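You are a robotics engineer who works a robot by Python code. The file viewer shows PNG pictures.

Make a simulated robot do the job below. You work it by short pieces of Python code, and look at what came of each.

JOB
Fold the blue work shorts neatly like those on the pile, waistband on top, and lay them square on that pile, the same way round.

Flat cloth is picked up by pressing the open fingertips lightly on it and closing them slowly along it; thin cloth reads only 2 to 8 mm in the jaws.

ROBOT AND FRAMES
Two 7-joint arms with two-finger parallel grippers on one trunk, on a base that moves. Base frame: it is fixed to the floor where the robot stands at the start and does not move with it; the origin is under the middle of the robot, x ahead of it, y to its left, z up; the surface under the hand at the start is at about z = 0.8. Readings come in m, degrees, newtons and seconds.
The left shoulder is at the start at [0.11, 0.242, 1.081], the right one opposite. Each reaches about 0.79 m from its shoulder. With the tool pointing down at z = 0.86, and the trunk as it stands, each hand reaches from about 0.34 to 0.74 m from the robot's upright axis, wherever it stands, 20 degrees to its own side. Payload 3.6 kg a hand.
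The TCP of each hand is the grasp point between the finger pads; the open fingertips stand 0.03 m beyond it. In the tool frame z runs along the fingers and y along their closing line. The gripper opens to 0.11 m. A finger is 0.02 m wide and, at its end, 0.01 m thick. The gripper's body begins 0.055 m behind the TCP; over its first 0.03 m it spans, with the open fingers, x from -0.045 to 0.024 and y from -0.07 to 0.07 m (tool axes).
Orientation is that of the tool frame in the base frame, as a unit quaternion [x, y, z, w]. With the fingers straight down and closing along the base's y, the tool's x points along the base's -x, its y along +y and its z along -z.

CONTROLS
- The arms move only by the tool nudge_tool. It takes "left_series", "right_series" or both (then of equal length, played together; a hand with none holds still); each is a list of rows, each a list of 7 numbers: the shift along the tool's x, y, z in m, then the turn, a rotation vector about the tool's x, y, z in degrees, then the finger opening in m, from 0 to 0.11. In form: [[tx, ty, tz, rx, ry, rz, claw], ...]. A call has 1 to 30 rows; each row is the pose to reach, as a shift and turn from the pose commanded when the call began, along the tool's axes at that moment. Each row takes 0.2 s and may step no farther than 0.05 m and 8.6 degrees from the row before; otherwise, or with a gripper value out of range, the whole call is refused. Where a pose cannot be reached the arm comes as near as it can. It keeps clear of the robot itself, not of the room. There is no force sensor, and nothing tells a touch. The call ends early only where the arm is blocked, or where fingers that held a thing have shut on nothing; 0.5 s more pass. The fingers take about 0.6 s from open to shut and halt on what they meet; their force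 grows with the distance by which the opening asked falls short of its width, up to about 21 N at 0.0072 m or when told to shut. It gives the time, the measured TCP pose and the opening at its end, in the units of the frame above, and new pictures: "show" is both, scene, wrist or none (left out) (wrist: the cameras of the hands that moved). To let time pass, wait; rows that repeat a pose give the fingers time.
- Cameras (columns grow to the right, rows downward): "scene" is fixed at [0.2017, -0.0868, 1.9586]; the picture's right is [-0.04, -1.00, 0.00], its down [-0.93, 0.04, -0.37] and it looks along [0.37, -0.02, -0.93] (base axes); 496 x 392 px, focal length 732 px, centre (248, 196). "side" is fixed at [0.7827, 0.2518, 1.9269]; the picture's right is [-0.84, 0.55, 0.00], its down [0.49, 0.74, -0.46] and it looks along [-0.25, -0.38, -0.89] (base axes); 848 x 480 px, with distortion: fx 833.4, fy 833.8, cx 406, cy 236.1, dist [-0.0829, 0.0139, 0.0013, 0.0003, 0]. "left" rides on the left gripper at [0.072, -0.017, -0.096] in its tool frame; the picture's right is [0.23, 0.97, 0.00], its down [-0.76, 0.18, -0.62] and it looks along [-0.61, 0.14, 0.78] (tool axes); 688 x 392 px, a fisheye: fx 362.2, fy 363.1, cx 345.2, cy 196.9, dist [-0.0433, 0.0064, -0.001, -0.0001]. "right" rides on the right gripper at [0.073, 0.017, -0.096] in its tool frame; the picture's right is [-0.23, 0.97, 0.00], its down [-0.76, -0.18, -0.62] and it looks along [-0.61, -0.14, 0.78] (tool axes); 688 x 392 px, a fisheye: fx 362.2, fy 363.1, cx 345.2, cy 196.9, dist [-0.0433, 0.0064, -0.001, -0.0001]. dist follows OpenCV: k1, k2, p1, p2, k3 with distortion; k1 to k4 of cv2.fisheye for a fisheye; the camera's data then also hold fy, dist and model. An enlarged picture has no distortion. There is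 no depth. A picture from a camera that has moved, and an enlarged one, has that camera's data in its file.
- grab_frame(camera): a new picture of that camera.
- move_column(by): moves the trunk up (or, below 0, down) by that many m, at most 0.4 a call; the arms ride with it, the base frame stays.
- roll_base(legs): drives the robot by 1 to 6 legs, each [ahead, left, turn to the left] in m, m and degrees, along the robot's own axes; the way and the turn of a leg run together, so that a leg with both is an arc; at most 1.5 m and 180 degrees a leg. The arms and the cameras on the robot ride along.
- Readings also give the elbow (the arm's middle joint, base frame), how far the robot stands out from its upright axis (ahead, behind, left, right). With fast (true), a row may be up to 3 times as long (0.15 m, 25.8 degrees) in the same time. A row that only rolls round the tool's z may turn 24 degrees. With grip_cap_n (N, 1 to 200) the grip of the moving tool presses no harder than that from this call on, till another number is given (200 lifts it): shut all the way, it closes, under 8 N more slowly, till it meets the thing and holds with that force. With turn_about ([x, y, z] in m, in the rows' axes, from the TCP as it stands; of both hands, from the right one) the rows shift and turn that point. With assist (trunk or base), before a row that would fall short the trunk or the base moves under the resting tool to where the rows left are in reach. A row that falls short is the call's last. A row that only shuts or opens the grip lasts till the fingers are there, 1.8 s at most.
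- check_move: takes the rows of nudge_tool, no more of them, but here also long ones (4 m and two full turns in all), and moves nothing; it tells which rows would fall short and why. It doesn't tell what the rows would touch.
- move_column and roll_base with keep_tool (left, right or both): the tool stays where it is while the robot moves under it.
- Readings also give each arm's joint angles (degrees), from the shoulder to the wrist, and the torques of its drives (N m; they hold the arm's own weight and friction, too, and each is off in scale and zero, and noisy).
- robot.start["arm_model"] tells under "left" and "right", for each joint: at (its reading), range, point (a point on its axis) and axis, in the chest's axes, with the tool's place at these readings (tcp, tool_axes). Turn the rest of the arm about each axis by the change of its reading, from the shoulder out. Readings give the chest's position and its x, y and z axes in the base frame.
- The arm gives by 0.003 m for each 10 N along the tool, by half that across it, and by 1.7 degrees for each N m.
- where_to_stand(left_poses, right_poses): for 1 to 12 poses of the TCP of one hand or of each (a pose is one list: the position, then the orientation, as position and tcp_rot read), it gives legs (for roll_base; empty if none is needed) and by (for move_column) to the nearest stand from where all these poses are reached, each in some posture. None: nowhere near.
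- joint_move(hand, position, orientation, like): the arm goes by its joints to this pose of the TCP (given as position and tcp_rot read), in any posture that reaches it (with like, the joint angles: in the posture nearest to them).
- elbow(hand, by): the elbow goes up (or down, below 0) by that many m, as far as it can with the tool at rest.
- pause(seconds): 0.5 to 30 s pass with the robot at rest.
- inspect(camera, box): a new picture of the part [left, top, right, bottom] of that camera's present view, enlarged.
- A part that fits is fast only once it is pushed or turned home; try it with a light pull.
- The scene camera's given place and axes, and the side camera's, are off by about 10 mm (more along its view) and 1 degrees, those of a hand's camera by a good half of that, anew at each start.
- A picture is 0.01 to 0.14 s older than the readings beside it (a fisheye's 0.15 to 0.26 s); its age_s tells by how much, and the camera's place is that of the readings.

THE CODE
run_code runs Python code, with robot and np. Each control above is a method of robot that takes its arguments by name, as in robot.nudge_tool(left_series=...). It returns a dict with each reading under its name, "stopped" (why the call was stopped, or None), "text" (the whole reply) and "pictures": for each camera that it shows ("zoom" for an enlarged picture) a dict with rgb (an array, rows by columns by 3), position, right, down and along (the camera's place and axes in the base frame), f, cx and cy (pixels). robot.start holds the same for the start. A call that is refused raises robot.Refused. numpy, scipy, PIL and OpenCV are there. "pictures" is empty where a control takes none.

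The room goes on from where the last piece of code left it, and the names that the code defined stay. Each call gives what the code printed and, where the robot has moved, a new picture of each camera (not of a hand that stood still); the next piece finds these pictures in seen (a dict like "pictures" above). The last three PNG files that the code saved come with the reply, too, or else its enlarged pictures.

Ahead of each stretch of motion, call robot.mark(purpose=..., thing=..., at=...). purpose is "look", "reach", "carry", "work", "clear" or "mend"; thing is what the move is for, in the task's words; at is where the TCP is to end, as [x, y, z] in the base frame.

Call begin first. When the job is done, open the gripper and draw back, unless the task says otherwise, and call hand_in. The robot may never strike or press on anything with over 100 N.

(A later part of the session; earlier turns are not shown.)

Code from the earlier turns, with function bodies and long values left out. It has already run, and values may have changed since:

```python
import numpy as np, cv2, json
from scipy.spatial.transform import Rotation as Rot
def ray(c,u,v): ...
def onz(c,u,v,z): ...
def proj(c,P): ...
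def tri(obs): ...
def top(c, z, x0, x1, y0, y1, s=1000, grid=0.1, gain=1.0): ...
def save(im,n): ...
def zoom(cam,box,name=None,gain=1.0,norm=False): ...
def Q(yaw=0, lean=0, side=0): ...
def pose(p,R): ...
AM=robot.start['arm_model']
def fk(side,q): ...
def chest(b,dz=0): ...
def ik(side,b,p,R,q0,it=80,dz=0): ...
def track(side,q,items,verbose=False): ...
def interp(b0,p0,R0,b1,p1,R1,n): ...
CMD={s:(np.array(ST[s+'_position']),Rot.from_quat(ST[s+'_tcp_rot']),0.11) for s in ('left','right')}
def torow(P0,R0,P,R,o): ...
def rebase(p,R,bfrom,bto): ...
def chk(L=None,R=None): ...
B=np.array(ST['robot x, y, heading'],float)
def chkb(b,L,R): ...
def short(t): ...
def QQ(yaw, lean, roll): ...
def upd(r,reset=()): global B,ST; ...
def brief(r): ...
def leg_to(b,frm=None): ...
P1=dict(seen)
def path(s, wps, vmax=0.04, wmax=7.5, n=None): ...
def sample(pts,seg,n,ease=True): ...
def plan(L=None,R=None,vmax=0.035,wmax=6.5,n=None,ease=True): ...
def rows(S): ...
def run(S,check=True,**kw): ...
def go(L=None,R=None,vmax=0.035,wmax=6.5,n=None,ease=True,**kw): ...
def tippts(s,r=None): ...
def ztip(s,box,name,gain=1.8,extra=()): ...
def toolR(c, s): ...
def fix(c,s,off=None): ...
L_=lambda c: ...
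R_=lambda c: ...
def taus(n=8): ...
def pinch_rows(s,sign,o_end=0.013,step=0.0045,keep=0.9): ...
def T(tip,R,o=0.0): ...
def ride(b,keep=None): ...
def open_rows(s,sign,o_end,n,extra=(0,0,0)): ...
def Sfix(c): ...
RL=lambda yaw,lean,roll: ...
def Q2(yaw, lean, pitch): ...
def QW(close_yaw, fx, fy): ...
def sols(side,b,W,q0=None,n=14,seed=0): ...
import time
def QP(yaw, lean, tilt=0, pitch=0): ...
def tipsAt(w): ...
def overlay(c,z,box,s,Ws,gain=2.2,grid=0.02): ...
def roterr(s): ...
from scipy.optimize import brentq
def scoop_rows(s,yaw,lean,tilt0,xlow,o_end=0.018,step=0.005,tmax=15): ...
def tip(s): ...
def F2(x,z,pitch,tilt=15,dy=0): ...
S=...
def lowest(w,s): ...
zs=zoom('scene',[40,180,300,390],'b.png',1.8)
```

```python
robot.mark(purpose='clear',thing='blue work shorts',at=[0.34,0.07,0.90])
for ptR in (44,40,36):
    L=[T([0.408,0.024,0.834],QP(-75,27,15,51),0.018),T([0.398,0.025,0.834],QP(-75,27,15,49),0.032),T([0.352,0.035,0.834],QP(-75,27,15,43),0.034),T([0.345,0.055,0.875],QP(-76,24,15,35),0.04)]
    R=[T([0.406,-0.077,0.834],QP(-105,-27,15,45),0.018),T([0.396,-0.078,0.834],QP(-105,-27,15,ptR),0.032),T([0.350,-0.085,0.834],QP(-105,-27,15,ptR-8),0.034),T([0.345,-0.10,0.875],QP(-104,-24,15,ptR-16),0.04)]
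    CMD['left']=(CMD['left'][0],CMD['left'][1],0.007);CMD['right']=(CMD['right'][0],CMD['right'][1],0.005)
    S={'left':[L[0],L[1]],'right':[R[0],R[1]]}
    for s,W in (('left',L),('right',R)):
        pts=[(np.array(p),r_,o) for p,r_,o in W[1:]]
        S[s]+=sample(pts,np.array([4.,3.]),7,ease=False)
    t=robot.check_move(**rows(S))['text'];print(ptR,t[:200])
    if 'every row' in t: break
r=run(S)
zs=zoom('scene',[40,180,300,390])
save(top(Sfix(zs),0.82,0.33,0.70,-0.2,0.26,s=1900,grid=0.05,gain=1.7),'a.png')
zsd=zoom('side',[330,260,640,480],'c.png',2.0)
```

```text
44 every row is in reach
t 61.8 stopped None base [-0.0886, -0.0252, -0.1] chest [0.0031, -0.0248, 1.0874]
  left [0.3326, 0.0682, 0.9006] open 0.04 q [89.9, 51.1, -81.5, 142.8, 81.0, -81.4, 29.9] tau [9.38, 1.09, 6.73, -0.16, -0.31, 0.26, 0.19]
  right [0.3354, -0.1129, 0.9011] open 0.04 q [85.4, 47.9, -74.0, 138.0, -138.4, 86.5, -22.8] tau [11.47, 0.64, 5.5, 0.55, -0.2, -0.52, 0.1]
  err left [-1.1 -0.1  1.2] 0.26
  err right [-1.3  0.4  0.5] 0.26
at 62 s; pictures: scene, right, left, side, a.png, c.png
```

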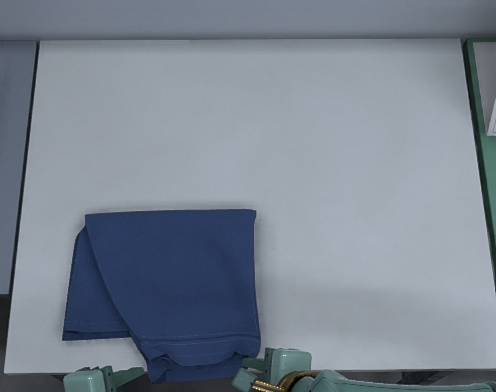

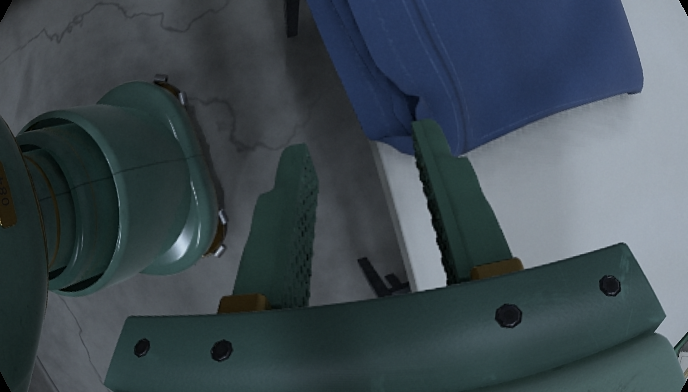

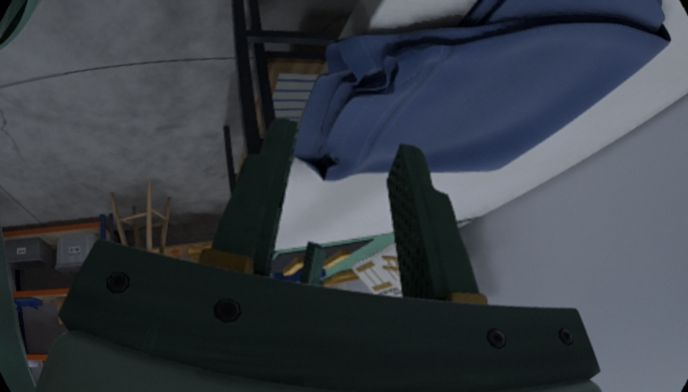

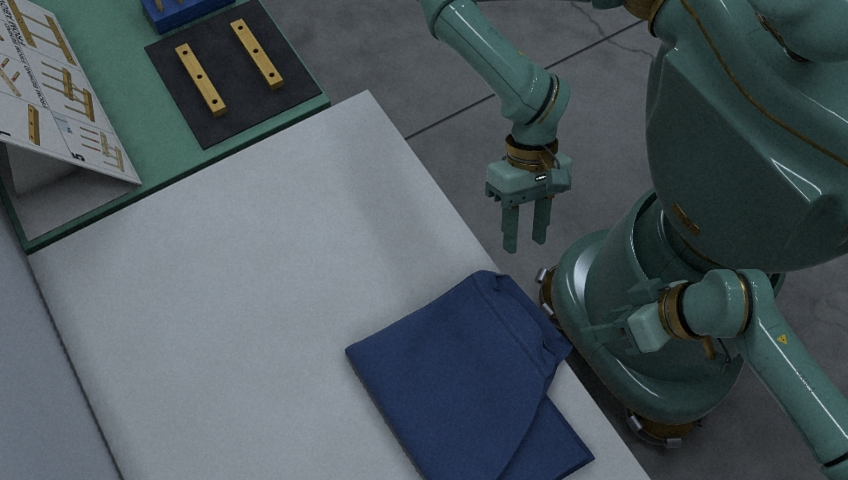

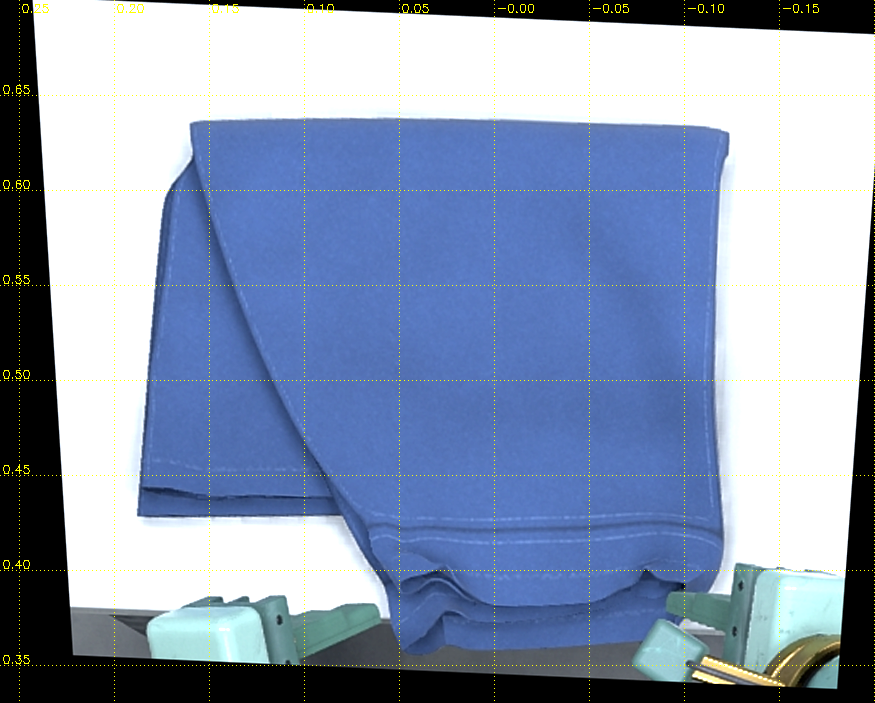

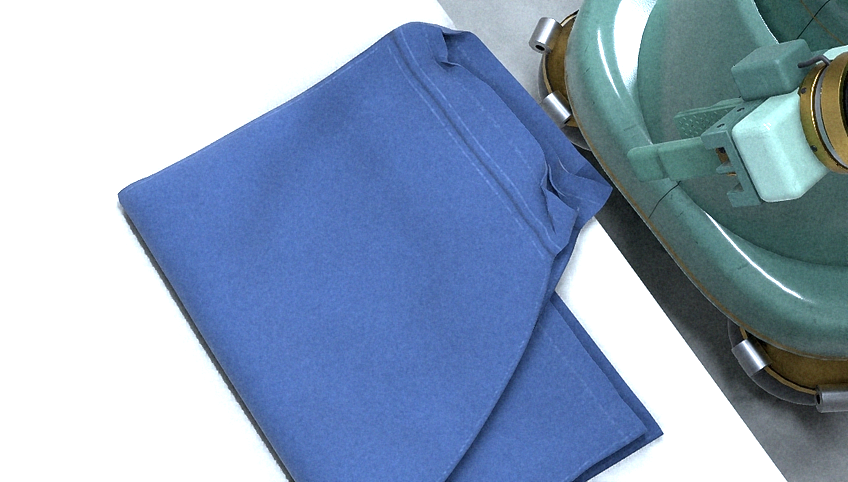

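```python
P8=dict(seen)
zl=zoom('left',[280,0,460,190],'a.png',2.4);zr=zoom('right',[320,20,500,200],'b.png',2.0)
zl2=zoom('left',[480,0,688,190],'c.png',2.4)
zr2=zoom('right',[540,0,688,150])
print('fold R corner',tri([(Sfix(P8['scene']),256,210),(P8['side'],345,351),(R_(P8['right']),643,92)]))
print('fold L corner',tri([(Sfix(P8['scene']),85,214),(L_(P8['left']),669,39)]))
```

```text
fold R corner (array([ 0.63838329, -0.12652181,  0.80456195]), [0.0027486608291101416, 0.0013975672163249824, 0.003100267457480234])
fold L corner (array([0.63535867, 0.15714127, 0.82158176]), [0.0021283576952630754, 0.0021283576952630203])
at 62 s; pictures: a.png, b.png, c.png
```

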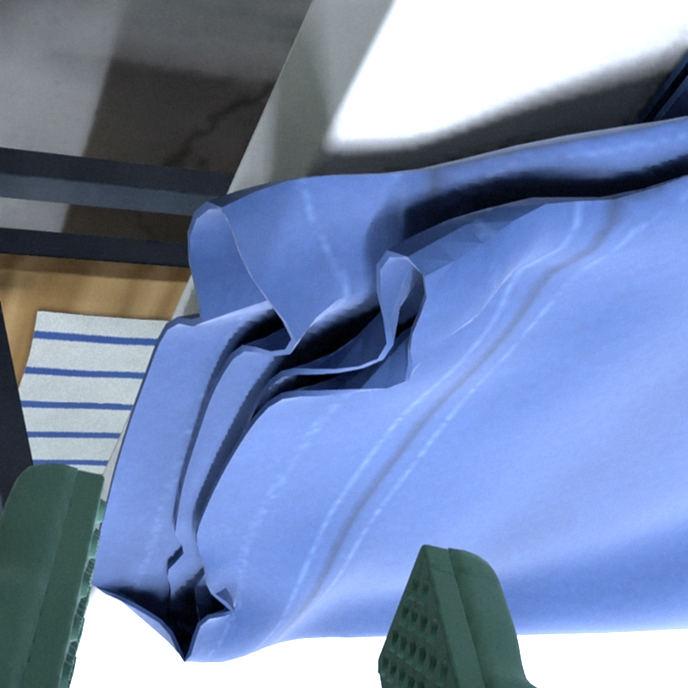

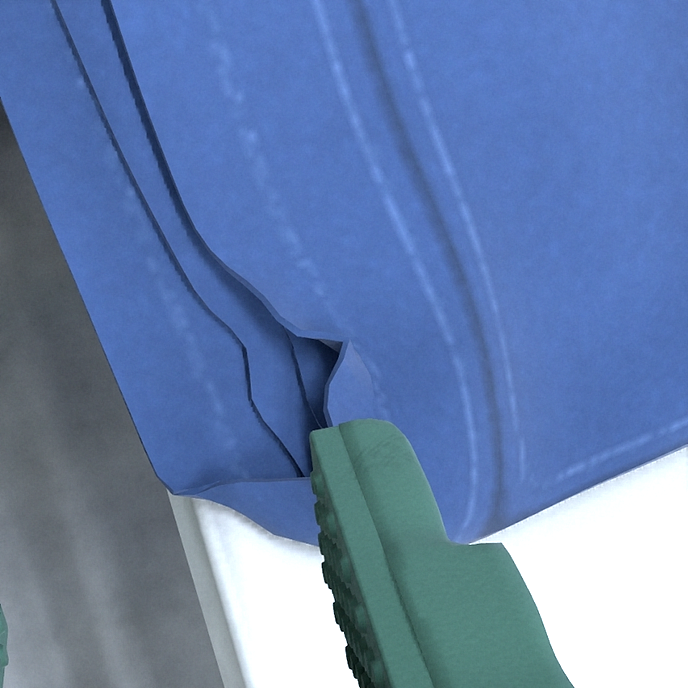

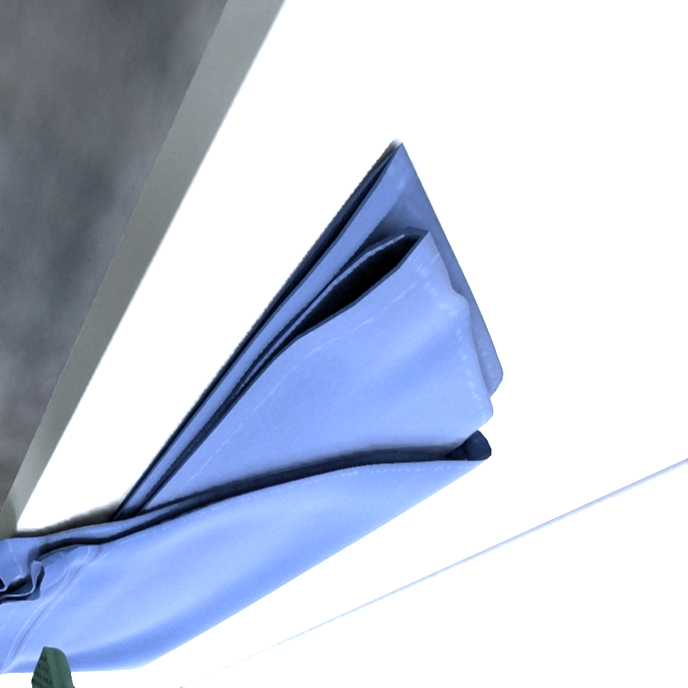

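```python
def QG(tilt,lean,turn=0):
    # closing along x, camera toward +y; fingers tilted toward -x by tilt, leaned toward +y by lean; all turned about z by turn
    return Rot.from_euler('z',turn,degrees=True)*Rot.from_euler('y',tilt,degrees=True)*Q(-90,-lean,0)
print(QG(45,12).as_matrix().round(2),QG(40,15,-90).as_matrix().round(2))
bp=(0.14,0.0,0)
L=[T([0.62,0.113,0.86],QG(10,12),0.06),T([0.625,0.113,0.81],QG(12,12),0.06),T([0.60,0.113,0.81],QG(45,12),0.01),T([0.58,0.113,1.10],QG(20,12),0.01)]
R=[T([0.62,-0.078,0.86],QG(10,12),0.06),T([0.625,-0.078,0.81],QG(12,12),0.06),T([0.60,-0.078,0.81],QG(45,12),0.01),T([0.58,-0.078,1.10],QG(20,12),0.01)]
print(chkb(bp,L,R))
for b in [(0.18,0.42,-22),(0.2,0.42,-25),(0.2,0.45,-25),(0.2,0.40,-15),(0.22,0.45,-30)]:
    pre=lambda W:[(*rebase(p,r_,bp,b),o) for p,r_,o in W]
    mid=lambda s:[T([0.70+0.1*s*0.707,0.50+0.1*s*0.707,1.11],QG(25,15,-45),0.0)]
    L2=pre(L[-1:])+[T([0.884,0.59,1.11],QG(22,18,-90),0),T([0.884,0.49,0.96],QG(32,16,-90),0),T([0.884,0.382,0.848],QG(42,14,-90),0)]
    R2=pre(R[-1:])+[T([0.693,0.59,1.11],QG(35,18,-90),0),T([0.693,0.49,0.96],QG(38,16,-90),0),T([0.693,0.382,0.848],QG(42,14,-90),0)]
    print(b,chkb(b,L2,R2)[:420])
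```

```text
[[ 0.15  0.71 -0.69]
 [ 0.98  0.    0.21]
 [ 0.15 -0.71 -0.69]] [[ 0.97  0.    0.26]
 [-0.17 -0.77  0.62]
 [ 0.2  -0.64 -0.74]]
left hand would fall short: row 3, 4 (row 3: joint 5 at its end (1 is at the shoulder); short by 0.005 m and 9.0 degrees; another posture of the arm reaches the last pose; with assist the robot looks for a place from which the rows are in reach)
(0.18, 0.42, -22) left hand would fall short: row 1, 2, 3 (row 1: joint 5 at its end (1 is at the shoulder); short by 0.067 m and 17.0 degrees; another posture of the arm reaches the last pose; with assist the robot looks for a place from which the rows are in reach)
right hand would fall short: row 2, 3 (row 2: the arm would meet the other arm; short by 0.262 m and 46.0 degrees; another posture of the arm reaches the last pose; with 
(0.2, 0.42, -25) left hand would fall short: row 1, 2, 3 (row 1: joint 5 at its end (1 is at the shoulder); short by 0.067 m and 17.0 degrees; another posture of the arm reaches the last pose; with assist the robot looks for a place from which the rows are in reach)
right hand would fall short: row 2, 3 (row 2: the arm would meet the other arm; short by 0.308 m and 50.0 degrees; another posture of the arm reaches the last pose; with 
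(0.2, 0.45, -25) left hand would fall short: row 1, 2, 3 (row 1: joint 5 at its end (1 is at the shoulder); short by 0.067 m and 17.0 degrees; another posture of the arm reaches the last pose; with assist the robot looks for a place from which the rows are in reach)
right hand would fall short: row 2, 3 (row 2: the arm would meet the other arm; short by 0.272 m and 47.0 degrees; another posture of the arm reaches the last pose; with 
(0.2, 0.4, -15) left hand would fall short: row 1, 2, 3 (row 1: joint 5 at its end (1 is at the shoulder); short by 0.067 m and 17.0 degrees; another posture of the arm reaches the last pose; with assist the robot looks for a place from which the rows are in reach)
right hand would fall short: row 2 (row 2: the arm would meet the other arm; short by 0.214 m and 45.0 degrees; another posture of the arm reaches the last pose; with ass
(0.22, 0.45, -30) left hand would fall short: row 1, 2, 3 (row 1: joint 5 at its end (1 is at the shoulder); short by 0.067 m and 17.0 degrees; another posture of the arm reaches the last pose; with assist the robot looks for a place from which the rows are in reach)
right hand would fall short: row 2, 3 (row 2: the arm would meet the other arm; short by 0.322 m and 48.0 degrees; another posture of the arm reaches the last pose; with
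at 62 s; pictures: scene, side
```

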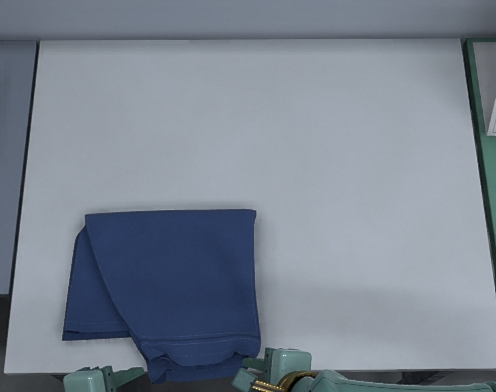

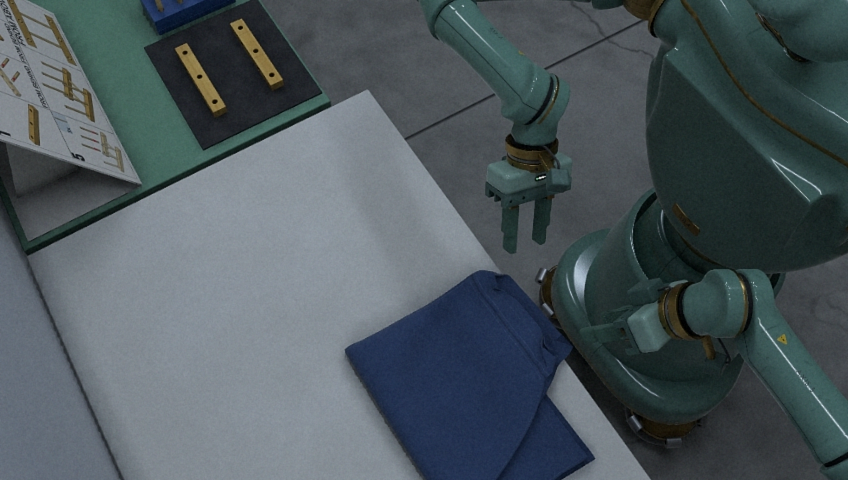

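```python
def ik3(side,b,p,R,q0,j3,it=25,dz=0):
    cp,cR=chest(b,dz); pt=cR.T@(np.array(p)-cp);Rt=cR.T@R.as_matrix()
    q=np.array(q0,float);q[2]=j3;idx=[0,1,3,4,5,6]
    for k in range(it):
        P,Rr,pts,axs=fk(side,q)
        E=Rt@Rr.T;w=0.5*np.array([E[2,1]-E[1,2],E[0,2]-E[2,0],E[1,0]-E[0,1]])
        if np.trace(E)<1.5: w=Rot.from_matrix(E).as_rotvec()
        e=np.r_[pt-P,0.3*w]
        if np.linalg.norm(e)<2e-4: break
        J=np.vstack([np.cross(axs,P-pts).T,0.3*axs.T])[:,idx]
        d=np.linalg.solve(J.T@J+1e-4*np.eye(6),J.T@e);d*=min(1,0.5/max(np.abs(d).max(),1e-9))
        q[idx]+=np.degrees(d);q[3]=max(q[3],3)
    q[4:]=(q[4:]+180)%360-180
    rg=np.array(AM[side]['range']);m=np.minimum(q-rg[:,0],rg[:,1]-q)
    return q,np.linalg.norm(e),m.min(),(cR@pts.T).T+cp
def family(side,b,W,br):
    out=[];q=np.array([105,20,-90,80,-100*br,100*br,0.])
    q,e,m,pts=ik3(side,b,W[0],W[1],q,-90,it=60)
    qm=q.copy()
    for seq in (range(-90,-141,-10),range(-80,-39,10)):
        q=qm.copy()
        for j3 in seq:
            q,e,m,pts=ik3(side,b,W[0],W[1],q,j3)
            if e<2e-3 and np.sign(q[5])==br: out.append((j3,m,q.copy(),pts))
    return sorted(out,key=lambda a:a[0])
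def showfam(side,b,W,br):
    f=family(side,b,W,br);ok=[a for a in f if a[1]>2]
    if not ok: return 'none' if not f else 'limit '+str(max(f,key=lambda a:a[1])[2].round().astype(int).tolist())
    a=max(ok,key=lambda a:a[1]);return 'j3 %d..%d best m=%d %s'%(ok[0][0],ok[-1][0],a[1],a[2].round().astype(int).tolist())
b=(0.19,0.43,-22)
seqL=[(bp,T([0.625,0.113,0.81],QG(12,12))),(bp,T([0.60,0.113,0.81],QG(45,12))),(bp,T([0.60,0.113,1.10],QG(15,12))),(b,T([0.884,0.59,1.11],QG(20,18,-90))),(b,T([0.884,0.49,0.96],QG(30,16,-90))),(b,T([0.884,0.382,0.848],QG(40,14,-90)))]
seqR=[(bp,T([0.625,-0.078,0.81],QG(12,12))),(bp,T([0.60,-0.078,0.81],QG(45,12))),(bp,T([0.60,-0.078,1.10],QG(15,12))),(b,T([0.693,0.59,1.11],QG(40,18,-90))),(b,T([0.693,0.49,0.96],QG(40,16,-90))),(b,T([0.693,0.382,0.848],QG(42,14,-90)))]
for br in (-1,1):
    print('left',br)
    for bb,W in seqL: print('   ',showfam('left',bb,W,br))
print('right 1')
for bb,W in seqR: print('   ',showfam('right',bb,W,1))
```

```text
left -1
    j3 -140..-80 best m=28 [104, 21, -100, 92, 135, -117, 19]
    limit [115, 0, -140, 62, -171, -119, -15]
    j3 -140..-140 best m=3 [164, 3, -140, 80, -161, -120, -11]
    j3 -140..-90 best m=24 [144, 45, -110, 80, 140, -137, -84]
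    j3 -140..-90 best m=33 [124, 31, -110, 79, 128, -131, -72]
    j3 -140..-40 best m=24 [101, 2, -100, 40, 114, -137, -76]
left 1
    j3 -140..-80 best m=41 [104, 21, -100, 92, -123, 117, 121]
    j3 -140..-100 best m=27 [106, 7, -120, 62, -97, 132, 85]
    j3 -140..-100 best m=22 [147, 16, -110, 80, -98, 141, 93]
    j3 -140..-100 best m=19 [144, 45, -110, 80, -144, 137, -8]
    j3 -140..-100 best m=27 [130, 28, -120, 79, -134, 121, 19]
    j3 -140..-40 best m=22 [107, -1, -120, 40, -141, 124, 11]
right 1
    j3 -140..-60 best m=46 [96, 31, -90, 97, -111, 96, -53]
    j3 -140..-60 best m=42 [97, 19, -100, 68, -90, 118, -78]
    j3 -140..-60 best m=36 [134, 27, -90, 86, -89, 124, -65]
    limit [138, -22, -90, 61, -72, 59, 53]
    j3 -130..-50 best m=19 [112, -4, -90, 88, -101, 55, 62]
    j3 -140..-50 best m=36 [93, 14, -90, 94, -104, 53, 46]
at 62 s; pictures: none, as the robot has not moved
```

```python
t0=time.time()
for bb in [(0.15,0.08,0),(0.15,0.14,0),(0.15,0.14,-8)]:
  for lean in (0,8):
    print(bb,lean,'| t35',showfam('left',bb,T([0.60,0.113,0.81],QG(35,lean)),-1),'| t42',showfam('left',bb,T([0.60,0.113,0.81],QG(42,lean)),-1),'| up',showfam('left',bb,T([0.62,0.113,1.10],QG(5,lean)),-1))
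  print('     R',showfam('right',bb,T([0.60,-0.078,0.81],QG(42,8)),1))
print(time.time()-t0)
```

```text
(0.15, 0.08, 0) 0 | t35 j3 -100..-70 best m=8 [87, 10, -80, 72, 155, -137, 28] | t42 limit [87, 7, -80, 64, 165, -145, 30] | up limit [169, -1, -140, 81, -162, -98, -20]
(0.15, 0.08, 0) 8 | t35 j3 -100..-90 best m=3 [93, 6, -90, 68, 160, -138, 26] | t42 limit [115, -9, -140, 58, -167, -113, -15] | up j3 -140..-140 best m=2 [168, -6, -140, 77, -162, -106, -15]
     R j3 -140..-70 best m=42 [98, 31, -100, 79, -98, 122, -82]
(0.15, 0.14, 0) 0 | t35 j3 -100..-70 best m=10 [88, -1, -80, 61, 153, -136, 27] | t42 j3 -140..-140 best m=3 [113, -14, -140, 51, -160, -110, -15] | up j3 -140..-140 best m=3 [167, -11, -140, 71, -155, -102, -17]
(0.15, 0.14, 0) 8 | t35 j3 -90..-80 best m=4 [88, -7, -80, 54, 160, -151, 35] | t42 j3 -140..-140 best m=4 [110, -19, -140, 42, -158, -123, -8] | up j3 -140..-140 best m=5 [165, -16, -140, 65, -154, -112, -11]
     R j3 -140..-70 best m=37 [98, 39, -100, 80, -104, 127, -91]
(0.15, 0.14, -8) 0 | t35 j3 -110..-60 best m=11 [87, 14, -80, 76, 152, -130, 29] | t42 j3 -80..-70 best m=3 [86, 12, -80, 68, 161, -136, 30] | up limit [169, 0, -140, 83, -163, -97, -12]
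(0.15, 0.14, -8) 8 | t35 j3 -100..-80 best m=5 [93, 9, -90, 70, 158, -132, 28] | t42 limit [116, -5, -140, 62, -166, -107, -12] | up j3 -140..-140 best m=2 [168, -5, -140, 77, -161, -107, -7]
     R j3 -140..-80 best m=37 [103, 22, -110, 67, -96, 125, -97]
0.673856258392334
at 62 s; pictures: none, as the robot has not moved
```

```python
def caps(side,W,pts):
    P,R,o=W;cy=-0.017 if side=='left' else 0.017
    return [(pts[1],pts[3],0.052),(pts[3],pts[5],0.047),(pts[5],P+R.apply([0,0,-0.11]),0.042),(P+R.apply([-0.01,-0.035,-0.085]),P+R.apply([-0.01,0.035,-0.085]),0.04),(P+R.apply([0.072,cy,-0.105]),P+R.apply([0.03,0,-0.13]),0.022)]
_u=np.linspace(0,1,9)[:,None]
def clear(A,Bc):
    return min(np.linalg.norm((a[0]+(a[1]-a[0])*_u)[:,None]-(c[0]+(c[1]-c[0])*_u)[None],axis=2).min()-a[2]-c[2] for a in A for c in Bc)
def pair(b,WL,WR,brL=-1):
    fl=[a for a in family('left',b,WL,brL) if a[1]>1];fr=[a for a in family('right',b,WR,1) if a[1]>1]
    if not fl or not fr: return 'L%d R%d'%(len(fl),len(fr))
    a=min(fl,key=lambda a:abs(a[0]+95));c=min(fr,key=lambda a:abs(a[0]+80))
    return 'clr %.3f mL %d(j3 %d) mR %d(j3 %d)'%(clear(caps('left',WL,a[3]),caps('right',WR,c[3])),a[1],a[0],c[1],c[0])
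for b in [(0.16,0.42,-10),(0.18,0.46,-18),(0.20,0.48,-22),(0.22,0.50,-25),(0.18,0.42,-18)]:
  print(b,'| start',pair(b,T([0.884,0.585,1.105],QG(15,12,-90)),T([0.693,0.585,1.105],QG(40,12,-90))),'| mid',pair(b,T([0.884,0.49,0.96],QG(25,12,-90)),T([0.693,0.49,0.96],QG(40,12,-90))),'| end',pair(b,T([0.884,0.382,0.85],QG(33,12,-90)),T([0.693,0.382,0.85],QG(40,12,-90))))
```

```text
(0.16, 0.42, -10) | start clr -0.008 mL 27(j3 -100) mR 12(j3 -80) | mid clr 0.021 mL 27(j3 -100) mR 31(j3 -80) | end L0 R11
(0.18, 0.46, -18) | start clr 0.036 mL 19(j3 -100) mR 9(j3 -80) | mid clr 0.055 mL 31(j3 -100) mR 27(j3 -80) | end L0 R11
(0.2, 0.48, -22) | start clr 0.055 mL 13(j3 -100) mR 9(j3 -80) | mid clr 0.058 mL 26(j3 -100) mR 26(j3 -80) | end clr 0.037 mL 14(j3 -100) mR 43(j3 -80)
(0.22, 0.5, -25) | start clr 0.062 mL 7(j3 -100) mR 11(j3 -80) | mid clr 0.058 mL 22(j3 -100) mR 27(j3 -80) | end clr 0.051 mL 22(j3 -100) mR 43(j3 -80)
(0.18, 0.42, -18) | start clr 0.028 mL 20(j3 -100) mR 1(j3 -80) | mid clr 0.055 mL 31(j3 -100) mR 21(j3 -80) | end clr 0.033 mL 18(j3 -100) mR 38(j3 -80)
at 62 s; pictures: none, as the robot has not moved
```

```python
bp=(0.14,0.10,0);bl=(0.21,0.49,-23)
def held(c,z,turn,tl,tr,ll,lr,h=0.0955):
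    d=Rot.from_euler('z',turn,degrees=True).apply([0,h,0])
    c=np.array([c[0],c[1],z]);return T(c+d,QG(tl,ll,turn),0.0),T(c-d,QG(tr,lr,turn),0.0)
st=held((0.7885,0.585),1.105,-90,15,35,10,10)
stp=[(*rebase(p,r_,bl,bp),o) for p,r_,o in st];print([w[0].round(3) for w in stp])
seq=[held((0.625,0.0175),0.81,0,12,12,3,3),held((0.60,0.0175),0.81,0,32,35,3,3),held((0.58,0.0175),0.87,0,10,15,3,3),held((0.59,0.02),0.96,-3,-5,0,3,3),held((0.62,0.08),1.05,-18,-8,0,5,5),held((0.645,0.22),1.105,-42,0,15,8,8),tuple(stp)]
for w in seq: print(showfam('left',bp,w[0],-1),'|',showfam('right',bp,w[1],1),'|',pair(bp,*w))
lay=[held((0.7885,0.49),0.96,-90,25,38,10,10),held((0.7885,0.382),0.85,-90,35,40,10,10)]
for w in lay: print(showfam('left',bl,w[0],-1),'|',showfam('right',bl,w[1],1),'|',pair(bl,*w))
allw=seq+[tuple((*rebase(p,r_,bl,bp),o) for p,r_,o in w) for w in lay]
print(chkb(bp,[w[0] for w in allw],[w[1] for w in allw]))
```

```text
[array([0.721, 0.442, 1.134]), array([0.549, 0.359, 1.129])]
j3 -130..-70 best m=32 [90, 10, -80, 83, 130, -128, 28] | j3 -140..-60 best m=43 [97, 41, -90, 101, -120, 109, -65] | clr 0.051 mL 29(j3 -100) mR 35(j3 -80)
j3 -110..-70 best m=10 [88, 5, -80, 68, 153, -140, 29] | j3 -140..-70 best m=43 [100, 33, -100, 83, -105, 121, -81] | clr 0.051 mL 6(j3 -100) mR 24(j3 -80)
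j3 -130..-70 best m=25 [105, 13, -90, 98, 139, -115, 33] | j3 -140..-60 best m=33 [105, 45, -90, 111, -113, 114, -61] | clr 0.050 mL 24(j3 -100) mR 33(j3 -80)
j3 -130..-70 best m=25 [121, 15, -90, 104, 139, -113, 34] | j3 -140..-60 best m=24 [121, 48, -90, 120, -110, 112, -51] | clr 0.050 mL 24(j3 -100) mR 24(j3 -80)
j3 -130..-70 best m=16 [132, 22, -90, 96, 147, -120, 7] | j3 -130..-60 best m=35 [126, 34, -80, 108, -110, 124, -37] | clr 0.051 mL 15(j3 -100) mR 35(j3 -80)
j3 -120..-90 best m=5 [139, 28, -100, 77, 158, -132, -36] | j3 -130..-50 best m=34 [131, 11, -80, 85, -93, 111, -2] | clr 0.054 mL 5(j3 -100) mR 34(j3 -80)
j3 -140..-100 best m=10 [148, 36, -120, 73, 153, -131, -84] | j3 -120..-60 best m=7 [138, -15, -90, 65, -68, 71, 41] | clr 0.053 mL 8(j3 -100) mR 7(j3 -80)
j3 -140..-90 best m=25 [124, 24, -110, 71, 138, -130, -70] | j3 -140..-50 best m=27 [113, 4, -90, 92, -91, 61, 49] | clr 0.056 mL 23(j3 -100) mR 26(j3 -80)
j3 -140..-40 best m=8 [99, -15, -90, 11, 104, -131, -89] | j3 -140..-40 best m=43 [95, 21, -90, 97, -96, 59, 34] | clr 0.022 mL 8(j3 -100) mR 43(j3 -80)
every row is in reach
at 62 s; pictures: scene, side
```

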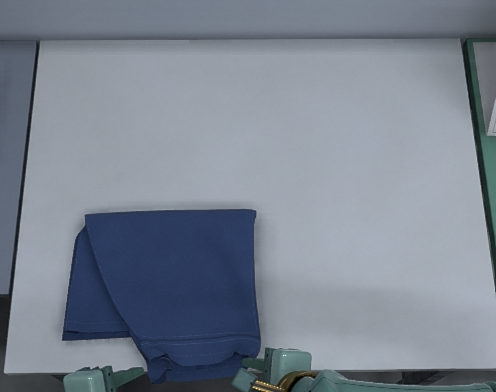

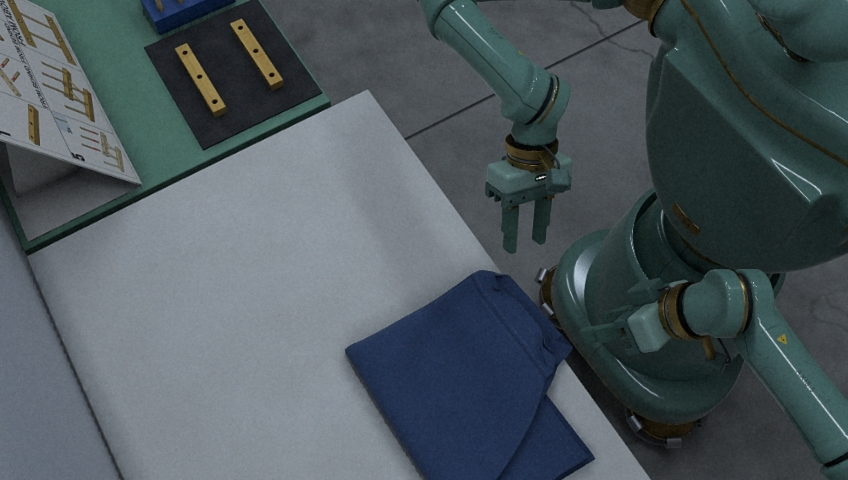

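```python
robot.mark(purpose='reach',thing='folded blue work shorts: the cross fold',at=[0.625,0.113,0.84])
r=ride(bp)
r=go([T([0.60,0.135,0.885],QG(0,-5),0.05),T([0.620,0.113,0.86],QG(12.5,3),0.055)],[T([0.60,-0.04,0.885],QG(0,12),0.05),T([0.617,-0.076,0.86],QG(12.5,3),0.055)])
P9=dict(seen)
zl=zoom('left',[170,0,520,260]);zr=zoom('right',[170,0,520,260])
WL=T([0.620,0.113,0.807],QG(12.5,3),0.055);WR=T([0.617,-0.076,0.807],QG(12.5,3),0.055)
box=(0.52,0.70,-0.16,0.20)
save(overlay(L_(zl),0.815,box,2400,[WL,WR]),'a.png');save(overlay(R_(zr),0.815,box,2400,[WL,WR]),'b.png')
```

```text
t 65.6 stopped None base [0.1397, 0.0992, 0.2] chest [0.2316, 0.1006, 1.0872]
  left [0.5602, 0.1942, 0.9] open 0.04 q [89.8, 51.0, -81.6, 143.0, 80.8, -81.5, 30.1] tau [9.56, 0.6, 6.8, -0.07, -0.23, 0.21, 0.19]
  right [0.5642, 0.0128, 0.9011] open 0.04 q [85.3, 48.0, -73.9, 138.0, -138.4, 86.5, -22.8] tau [11.55, 1.03, 5.72, 0.58, -0.14, -0.52, 0.1]
t 68.2 stopped None base [0.1396, 0.0992, 0.2] chest [0.2314, 0.1004, 1.0872]
  left [0.6275, 0.111, 0.8886] open 0.0547 q [107.6, 10.5, -95.5, 85.1, 141.0, -111.6, 20.1] tau [15.01, -0.21, 7.86, -1.54, 0.31, 0.05, 0.19]
  right [0.6234, -0.0776, 0.8893] open 0.054 q [102.6, 41.9, -88.7, 103.6, -116.6, 114.3, -65.2] tau [15.21, 0.19, 6.61, -0.22, 0.29, 0.05, 0.09]
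  err left [ 1.  -0.4 -0.6] 0.18
  err right [-0.1 -0.   0.1] 0.22
at 68 s; pictures: scene, right, left, side, a.png, b.png
```

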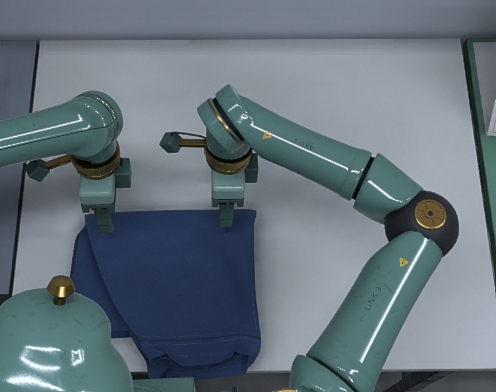

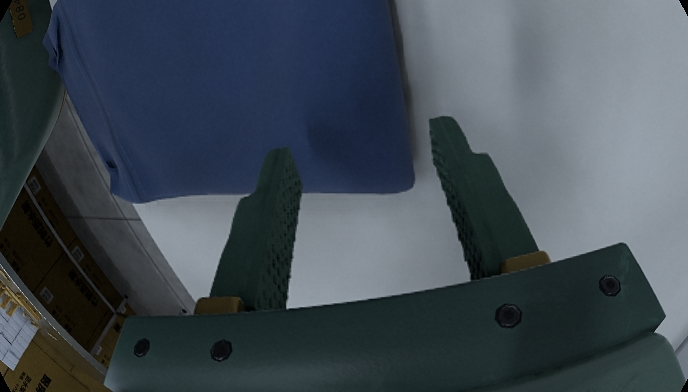

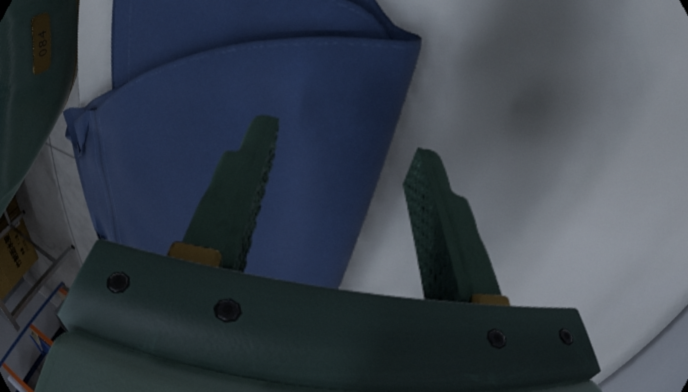

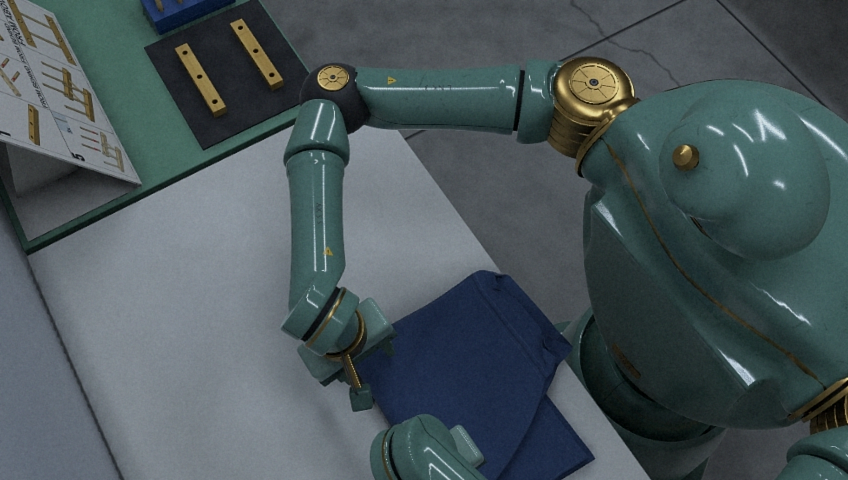

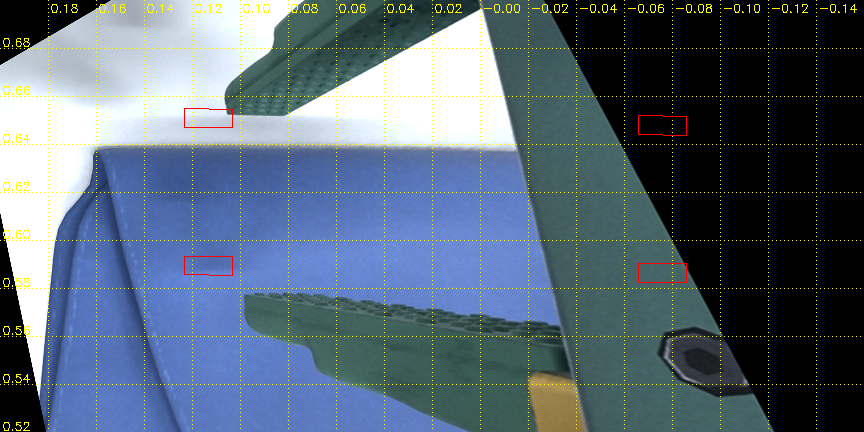

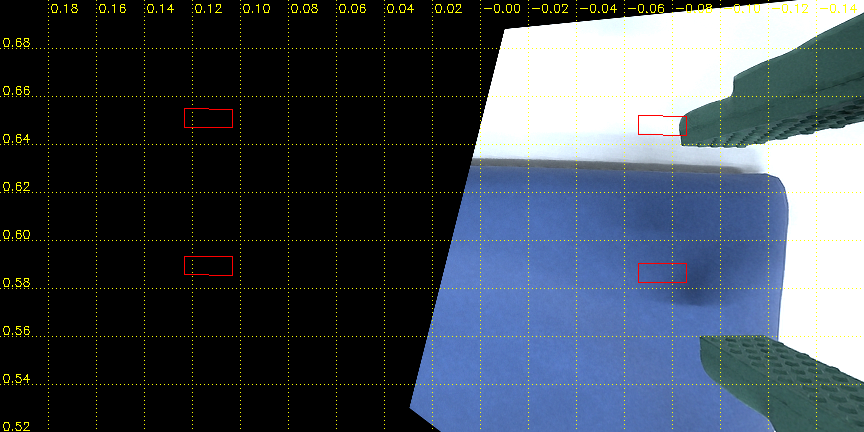

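```python
G=QG(12.5,3)
r=go([T([0.620,0.113,0.83],G,0.055),T([0.620,0.113,0.806],G,0.055)],[T([0.612,-0.076,0.83],G,0.055),T([0.612,-0.076,0.8075],G,0.055)],vmax=0.011)
for s in ('left','right'): print(s,roterr(s),tippts(s)[:,2].round(4))
zl=zoom('left',[200,20,500,280],'a.png',2.2);zr=zoom('right',[200,20,500,280],'b.png',2.2)
```

```text
t 69.6 stopped None base [0.1396, 0.0992, 0.2] chest [0.2301, 0.1006, 1.0875]
  left [0.6274, 0.1119, 0.838] open 0.0547 q [101.2, 10.3, -96.5, 84.0, 132.8, -107.7, 17.5] tau [12.91, -0.43, 6.05, -0.49, 0.33, 0.37, 0.2]
  right [0.6182, -0.0776, 0.8393] open 0.0536 q [96.5, 42.0, -90.1, 103.8, -119.4, 108.1, -62.6] tau [11.95, -0.6, 4.42, 0.45, 0.26, -0.08, 0.14]
  err left [0.9 0.5 2.8] 0.39
  err right [-0.3 -0.   2.6] 0.44
left [-0.32 -0.23  0.01] [0.815  0.8171 0.8161 0.814  0.8034 0.8013 0.8004 0.8025]
right [-0.32  0.27  0.12] [0.8162 0.8183 0.8172 0.8151 0.8049 0.8028 0.8017 0.8038]
at 70 s; pictures: scene, right, left, side, a.png, b.png
```

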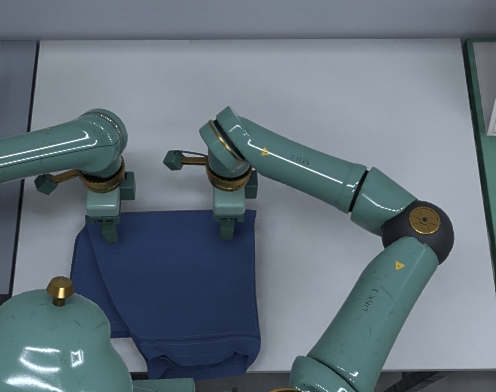

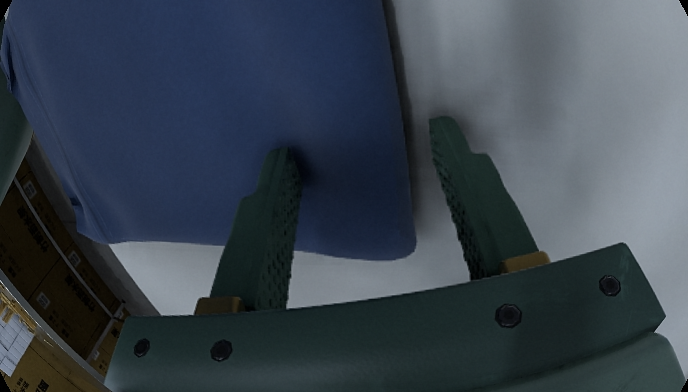

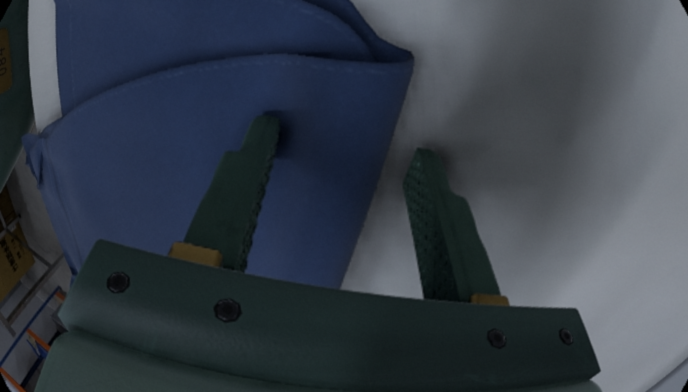

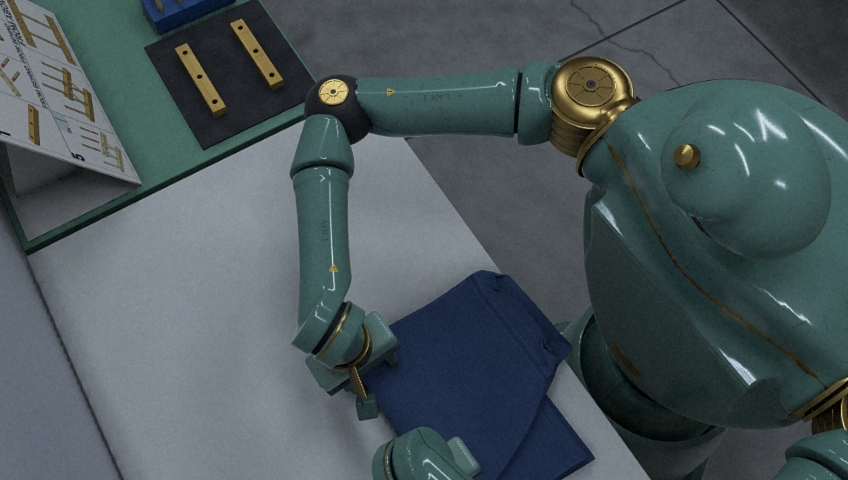

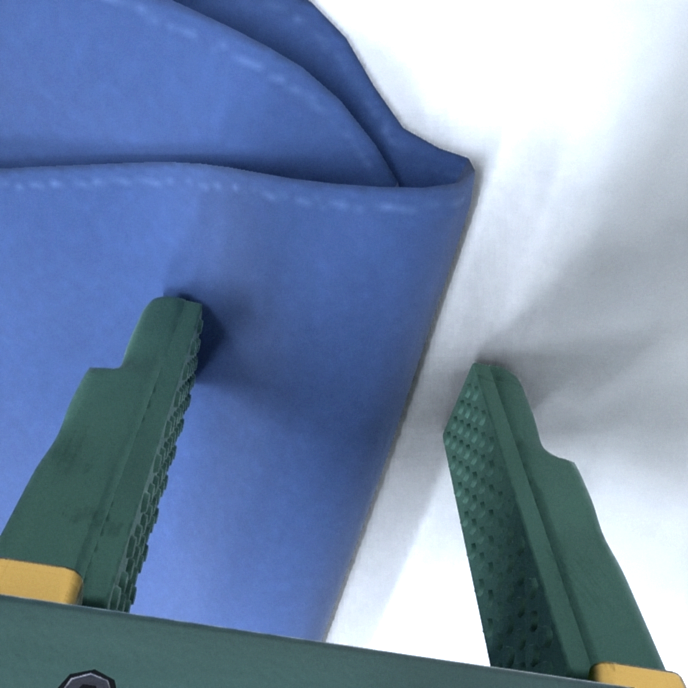

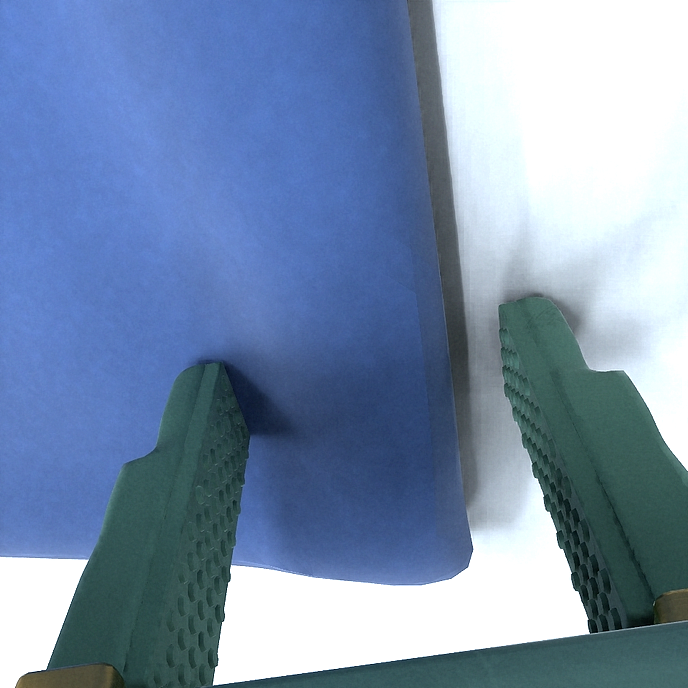

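```python
def scoop2(s,Rf,xlow,o_end=0.02,step=0.004,tmax=33,o_fin=0.016):
    P,R,o=CMD[s]
    inner=lambda o_:np.array([xlow,-o_/2,0.03]); outer=lambda o_:np.array([xlow,o_/2+0.005,0.03])
    A=P+R.apply(inner(o)); dz=R.apply(inner(o)-outer(o))[2]
    n=int(np.ceil((o-o_end)/step));W=[]
    for k in range(1,n+1):
        ok=o+(o_end-o)*k/n
        t=min(brentq(lambda t:Rf(t).apply(inner(ok)-outer(ok))[2]-dz,0.5,80),tmax);Rk=Rf(t)
        W.append((A-Rk.apply(inner(ok)),Rk,ok))
    Rk=Rf(min(t+2,tmax));Pe=A-Rk.apply(inner(o_fin))+[0,0,0.001]
    print(s,'tilt',t)
    return W+[(Pe,Rk,0.012)]+[(Pe,Rk,0.0)]*2
robot.mark(purpose='work',thing='folded blue work shorts: clamp the cross fold',at=[0.615,0.112,0.835])
S={s:scoop2(s,lambda t:QG(t,3),-0.01) for s in ('left','right')}
r=run(S)
zl=zoom('left',[200,20,500,280],'a.png',2.2);zr=zoom('right',[200,20,500,280],'b.png',2.2)
```

```text
left tilt 31.295705997837462
right tilt 31.295705997837462
t 72.3 stopped None base [0.1395, 0.0992, 0.2] chest [0.2309, 0.1005, 1.0871]
  left [0.6178, 0.1108, 0.8349] open 0.009 q [99.1, 4.1, -98.9, 65.3, 158.3, -121.9, 12.3] tau [14.0, -1.15, 5.49, -0.91, 0.22, 0.04, 0.2]
  right [0.6088, -0.0773, 0.8362] open 0.0101 q [97.6, 35.2, -95.5, 87.9, -108.7, 120.9, -77.8] tau [13.86, 0.23, 5.05, 0.41, 0.37, 0.18, 0.08]
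  err left [ 1.5 -0.6  1.3] 0.29
  err right [0.5 0.3 1.1] 0.32
at 72 s; pictures: scene, right, left, side, a.png, b.png
```

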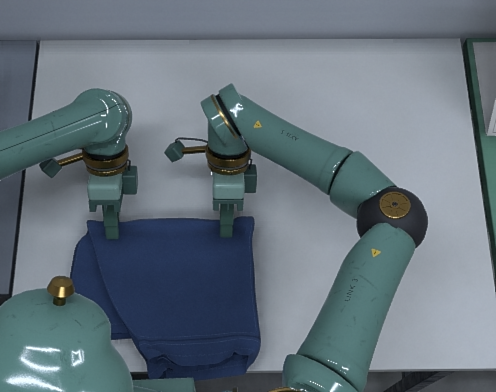

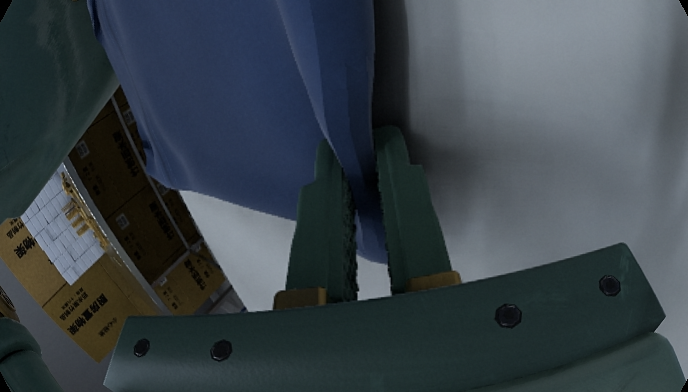

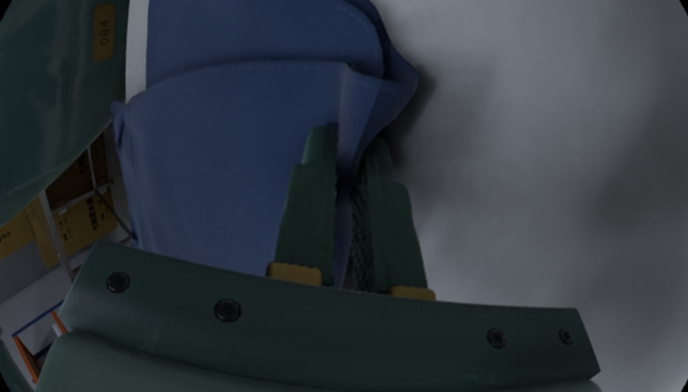

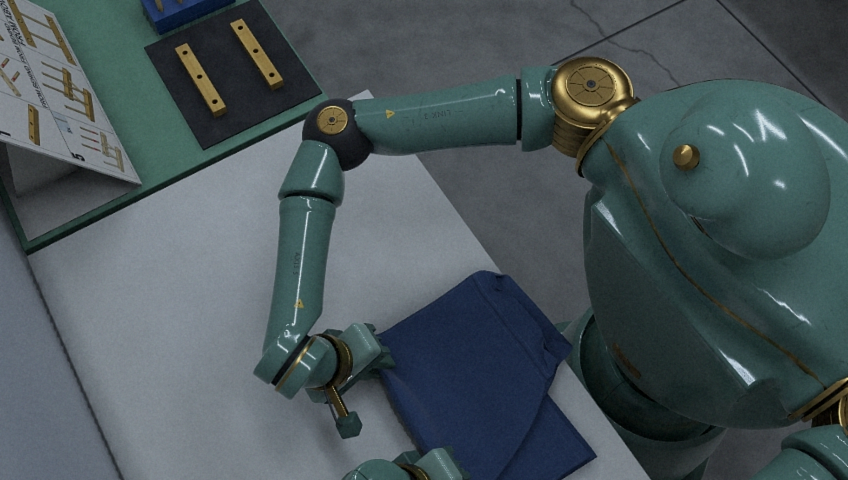

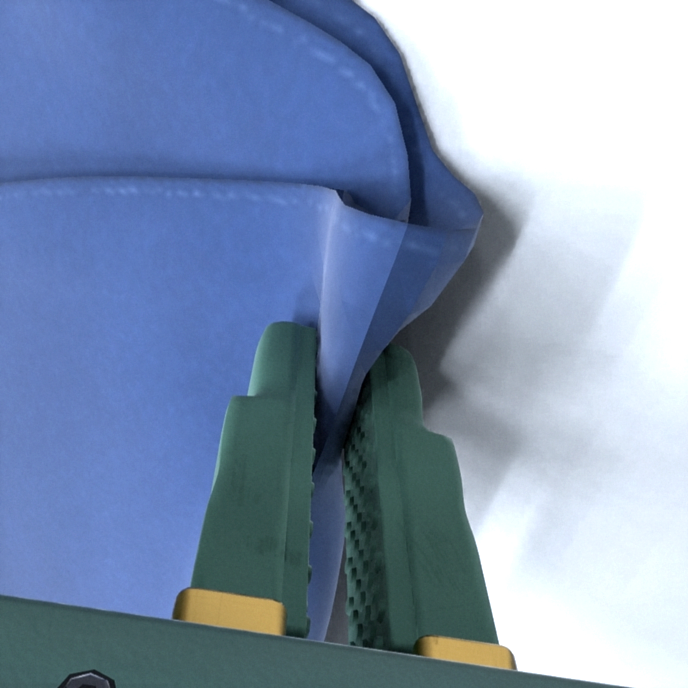

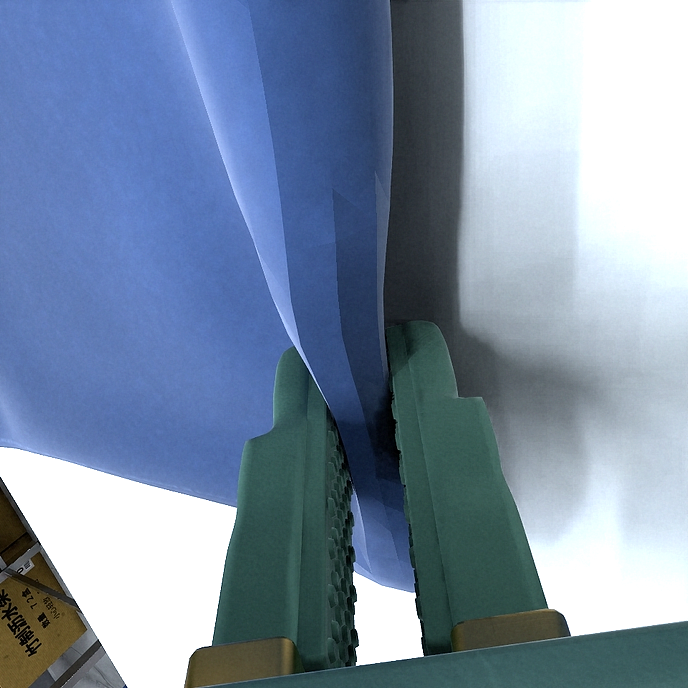

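```python
print(tip('left').round(4),tip('right').round(4))
tl0,tr0=tip('left'),tip('right');HALF=(tl0-tr0)/2;HALF[2]=0;C0=(tl0+tr0)/2
def held(c,z,turn,tl,tr,ll,lr):
    d=Rot.from_euler('z',turn,degrees=True).apply(HALF)
    c=np.array([c[0],c[1],z]);return T(c+d,QG(tl,ll,turn),0.0),T(c-d,QG(tr,lr,turn),0.0)
bl=(0.22,0.48,-24)
st=held((0.7935,0.585),1.112,-90,15,33,10,10)
back=lambda w:tuple((*rebase(p,r_,bl,B),o) for p,r_,o in w)
up=[held((0.585,0.0185),0.865,0,14,16,3,3),held((0.58,0.02),0.95,-1,-2,0,3,3),held((0.60,0.04),1.03,-8,-8,-4,4,4),held((0.62,0.09),1.085,-20,-8,2,5,5)]
turn=[held((0.645,0.22),1.112,-42,0,15,8,8),back(st)]
lay=[held((0.7935,0.49),0.96,-90,25,36,10,10),held((0.7935,0.386),0.848,-90,35,38,10,10)]
allw=up+turn+[back(w) for w in lay]
t=chk([w[0] for w in allw],[w[1] for w in allw]);print(t)
if 'every row' in t:
    robot.mark(purpose='carry',thing='folded blue work shorts, to the pile',at=[0.885,0.37,0.87])
    r=go([w[0] for w in up],[w[1] for w in up],vmax=0.022,wmax=4.5)
    zsd=zoom('side',[330,240,700,480],'a.png',2.0)
```

```text
[0.6    0.113  0.8085] [ 0.592 -0.076  0.81 ]
every row is in reach
t 76.0 stopped None base [0.1396, 0.0992, 0.2] chest [0.2314, 0.1004, 1.0871]
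  left [0.6514, 0.1758, 1.1143] open 0.0083 q [132.4, 21.2, -86.1, 90.8, 152.4, -127.9, 7.5] tau [14.53, 0.49, 7.23, -3.32, -0.23, -0.13, 0.19]
  right [0.584, -0.0001, 1.1145] open 0.0086 q [126.9, 30.6, -75.7, 103.2, -110.6, 131.0, -37.9] tau [14.02, -0.03, 6.41, -2.55, 0.06, -0.18, 0.16]
  err left [ 0.1 -0.6 -0.3] 0.3
  err right [-0.   0.1 -0.4] 0.14
at 76 s; pictures: scene, right, left, side, a.png
```

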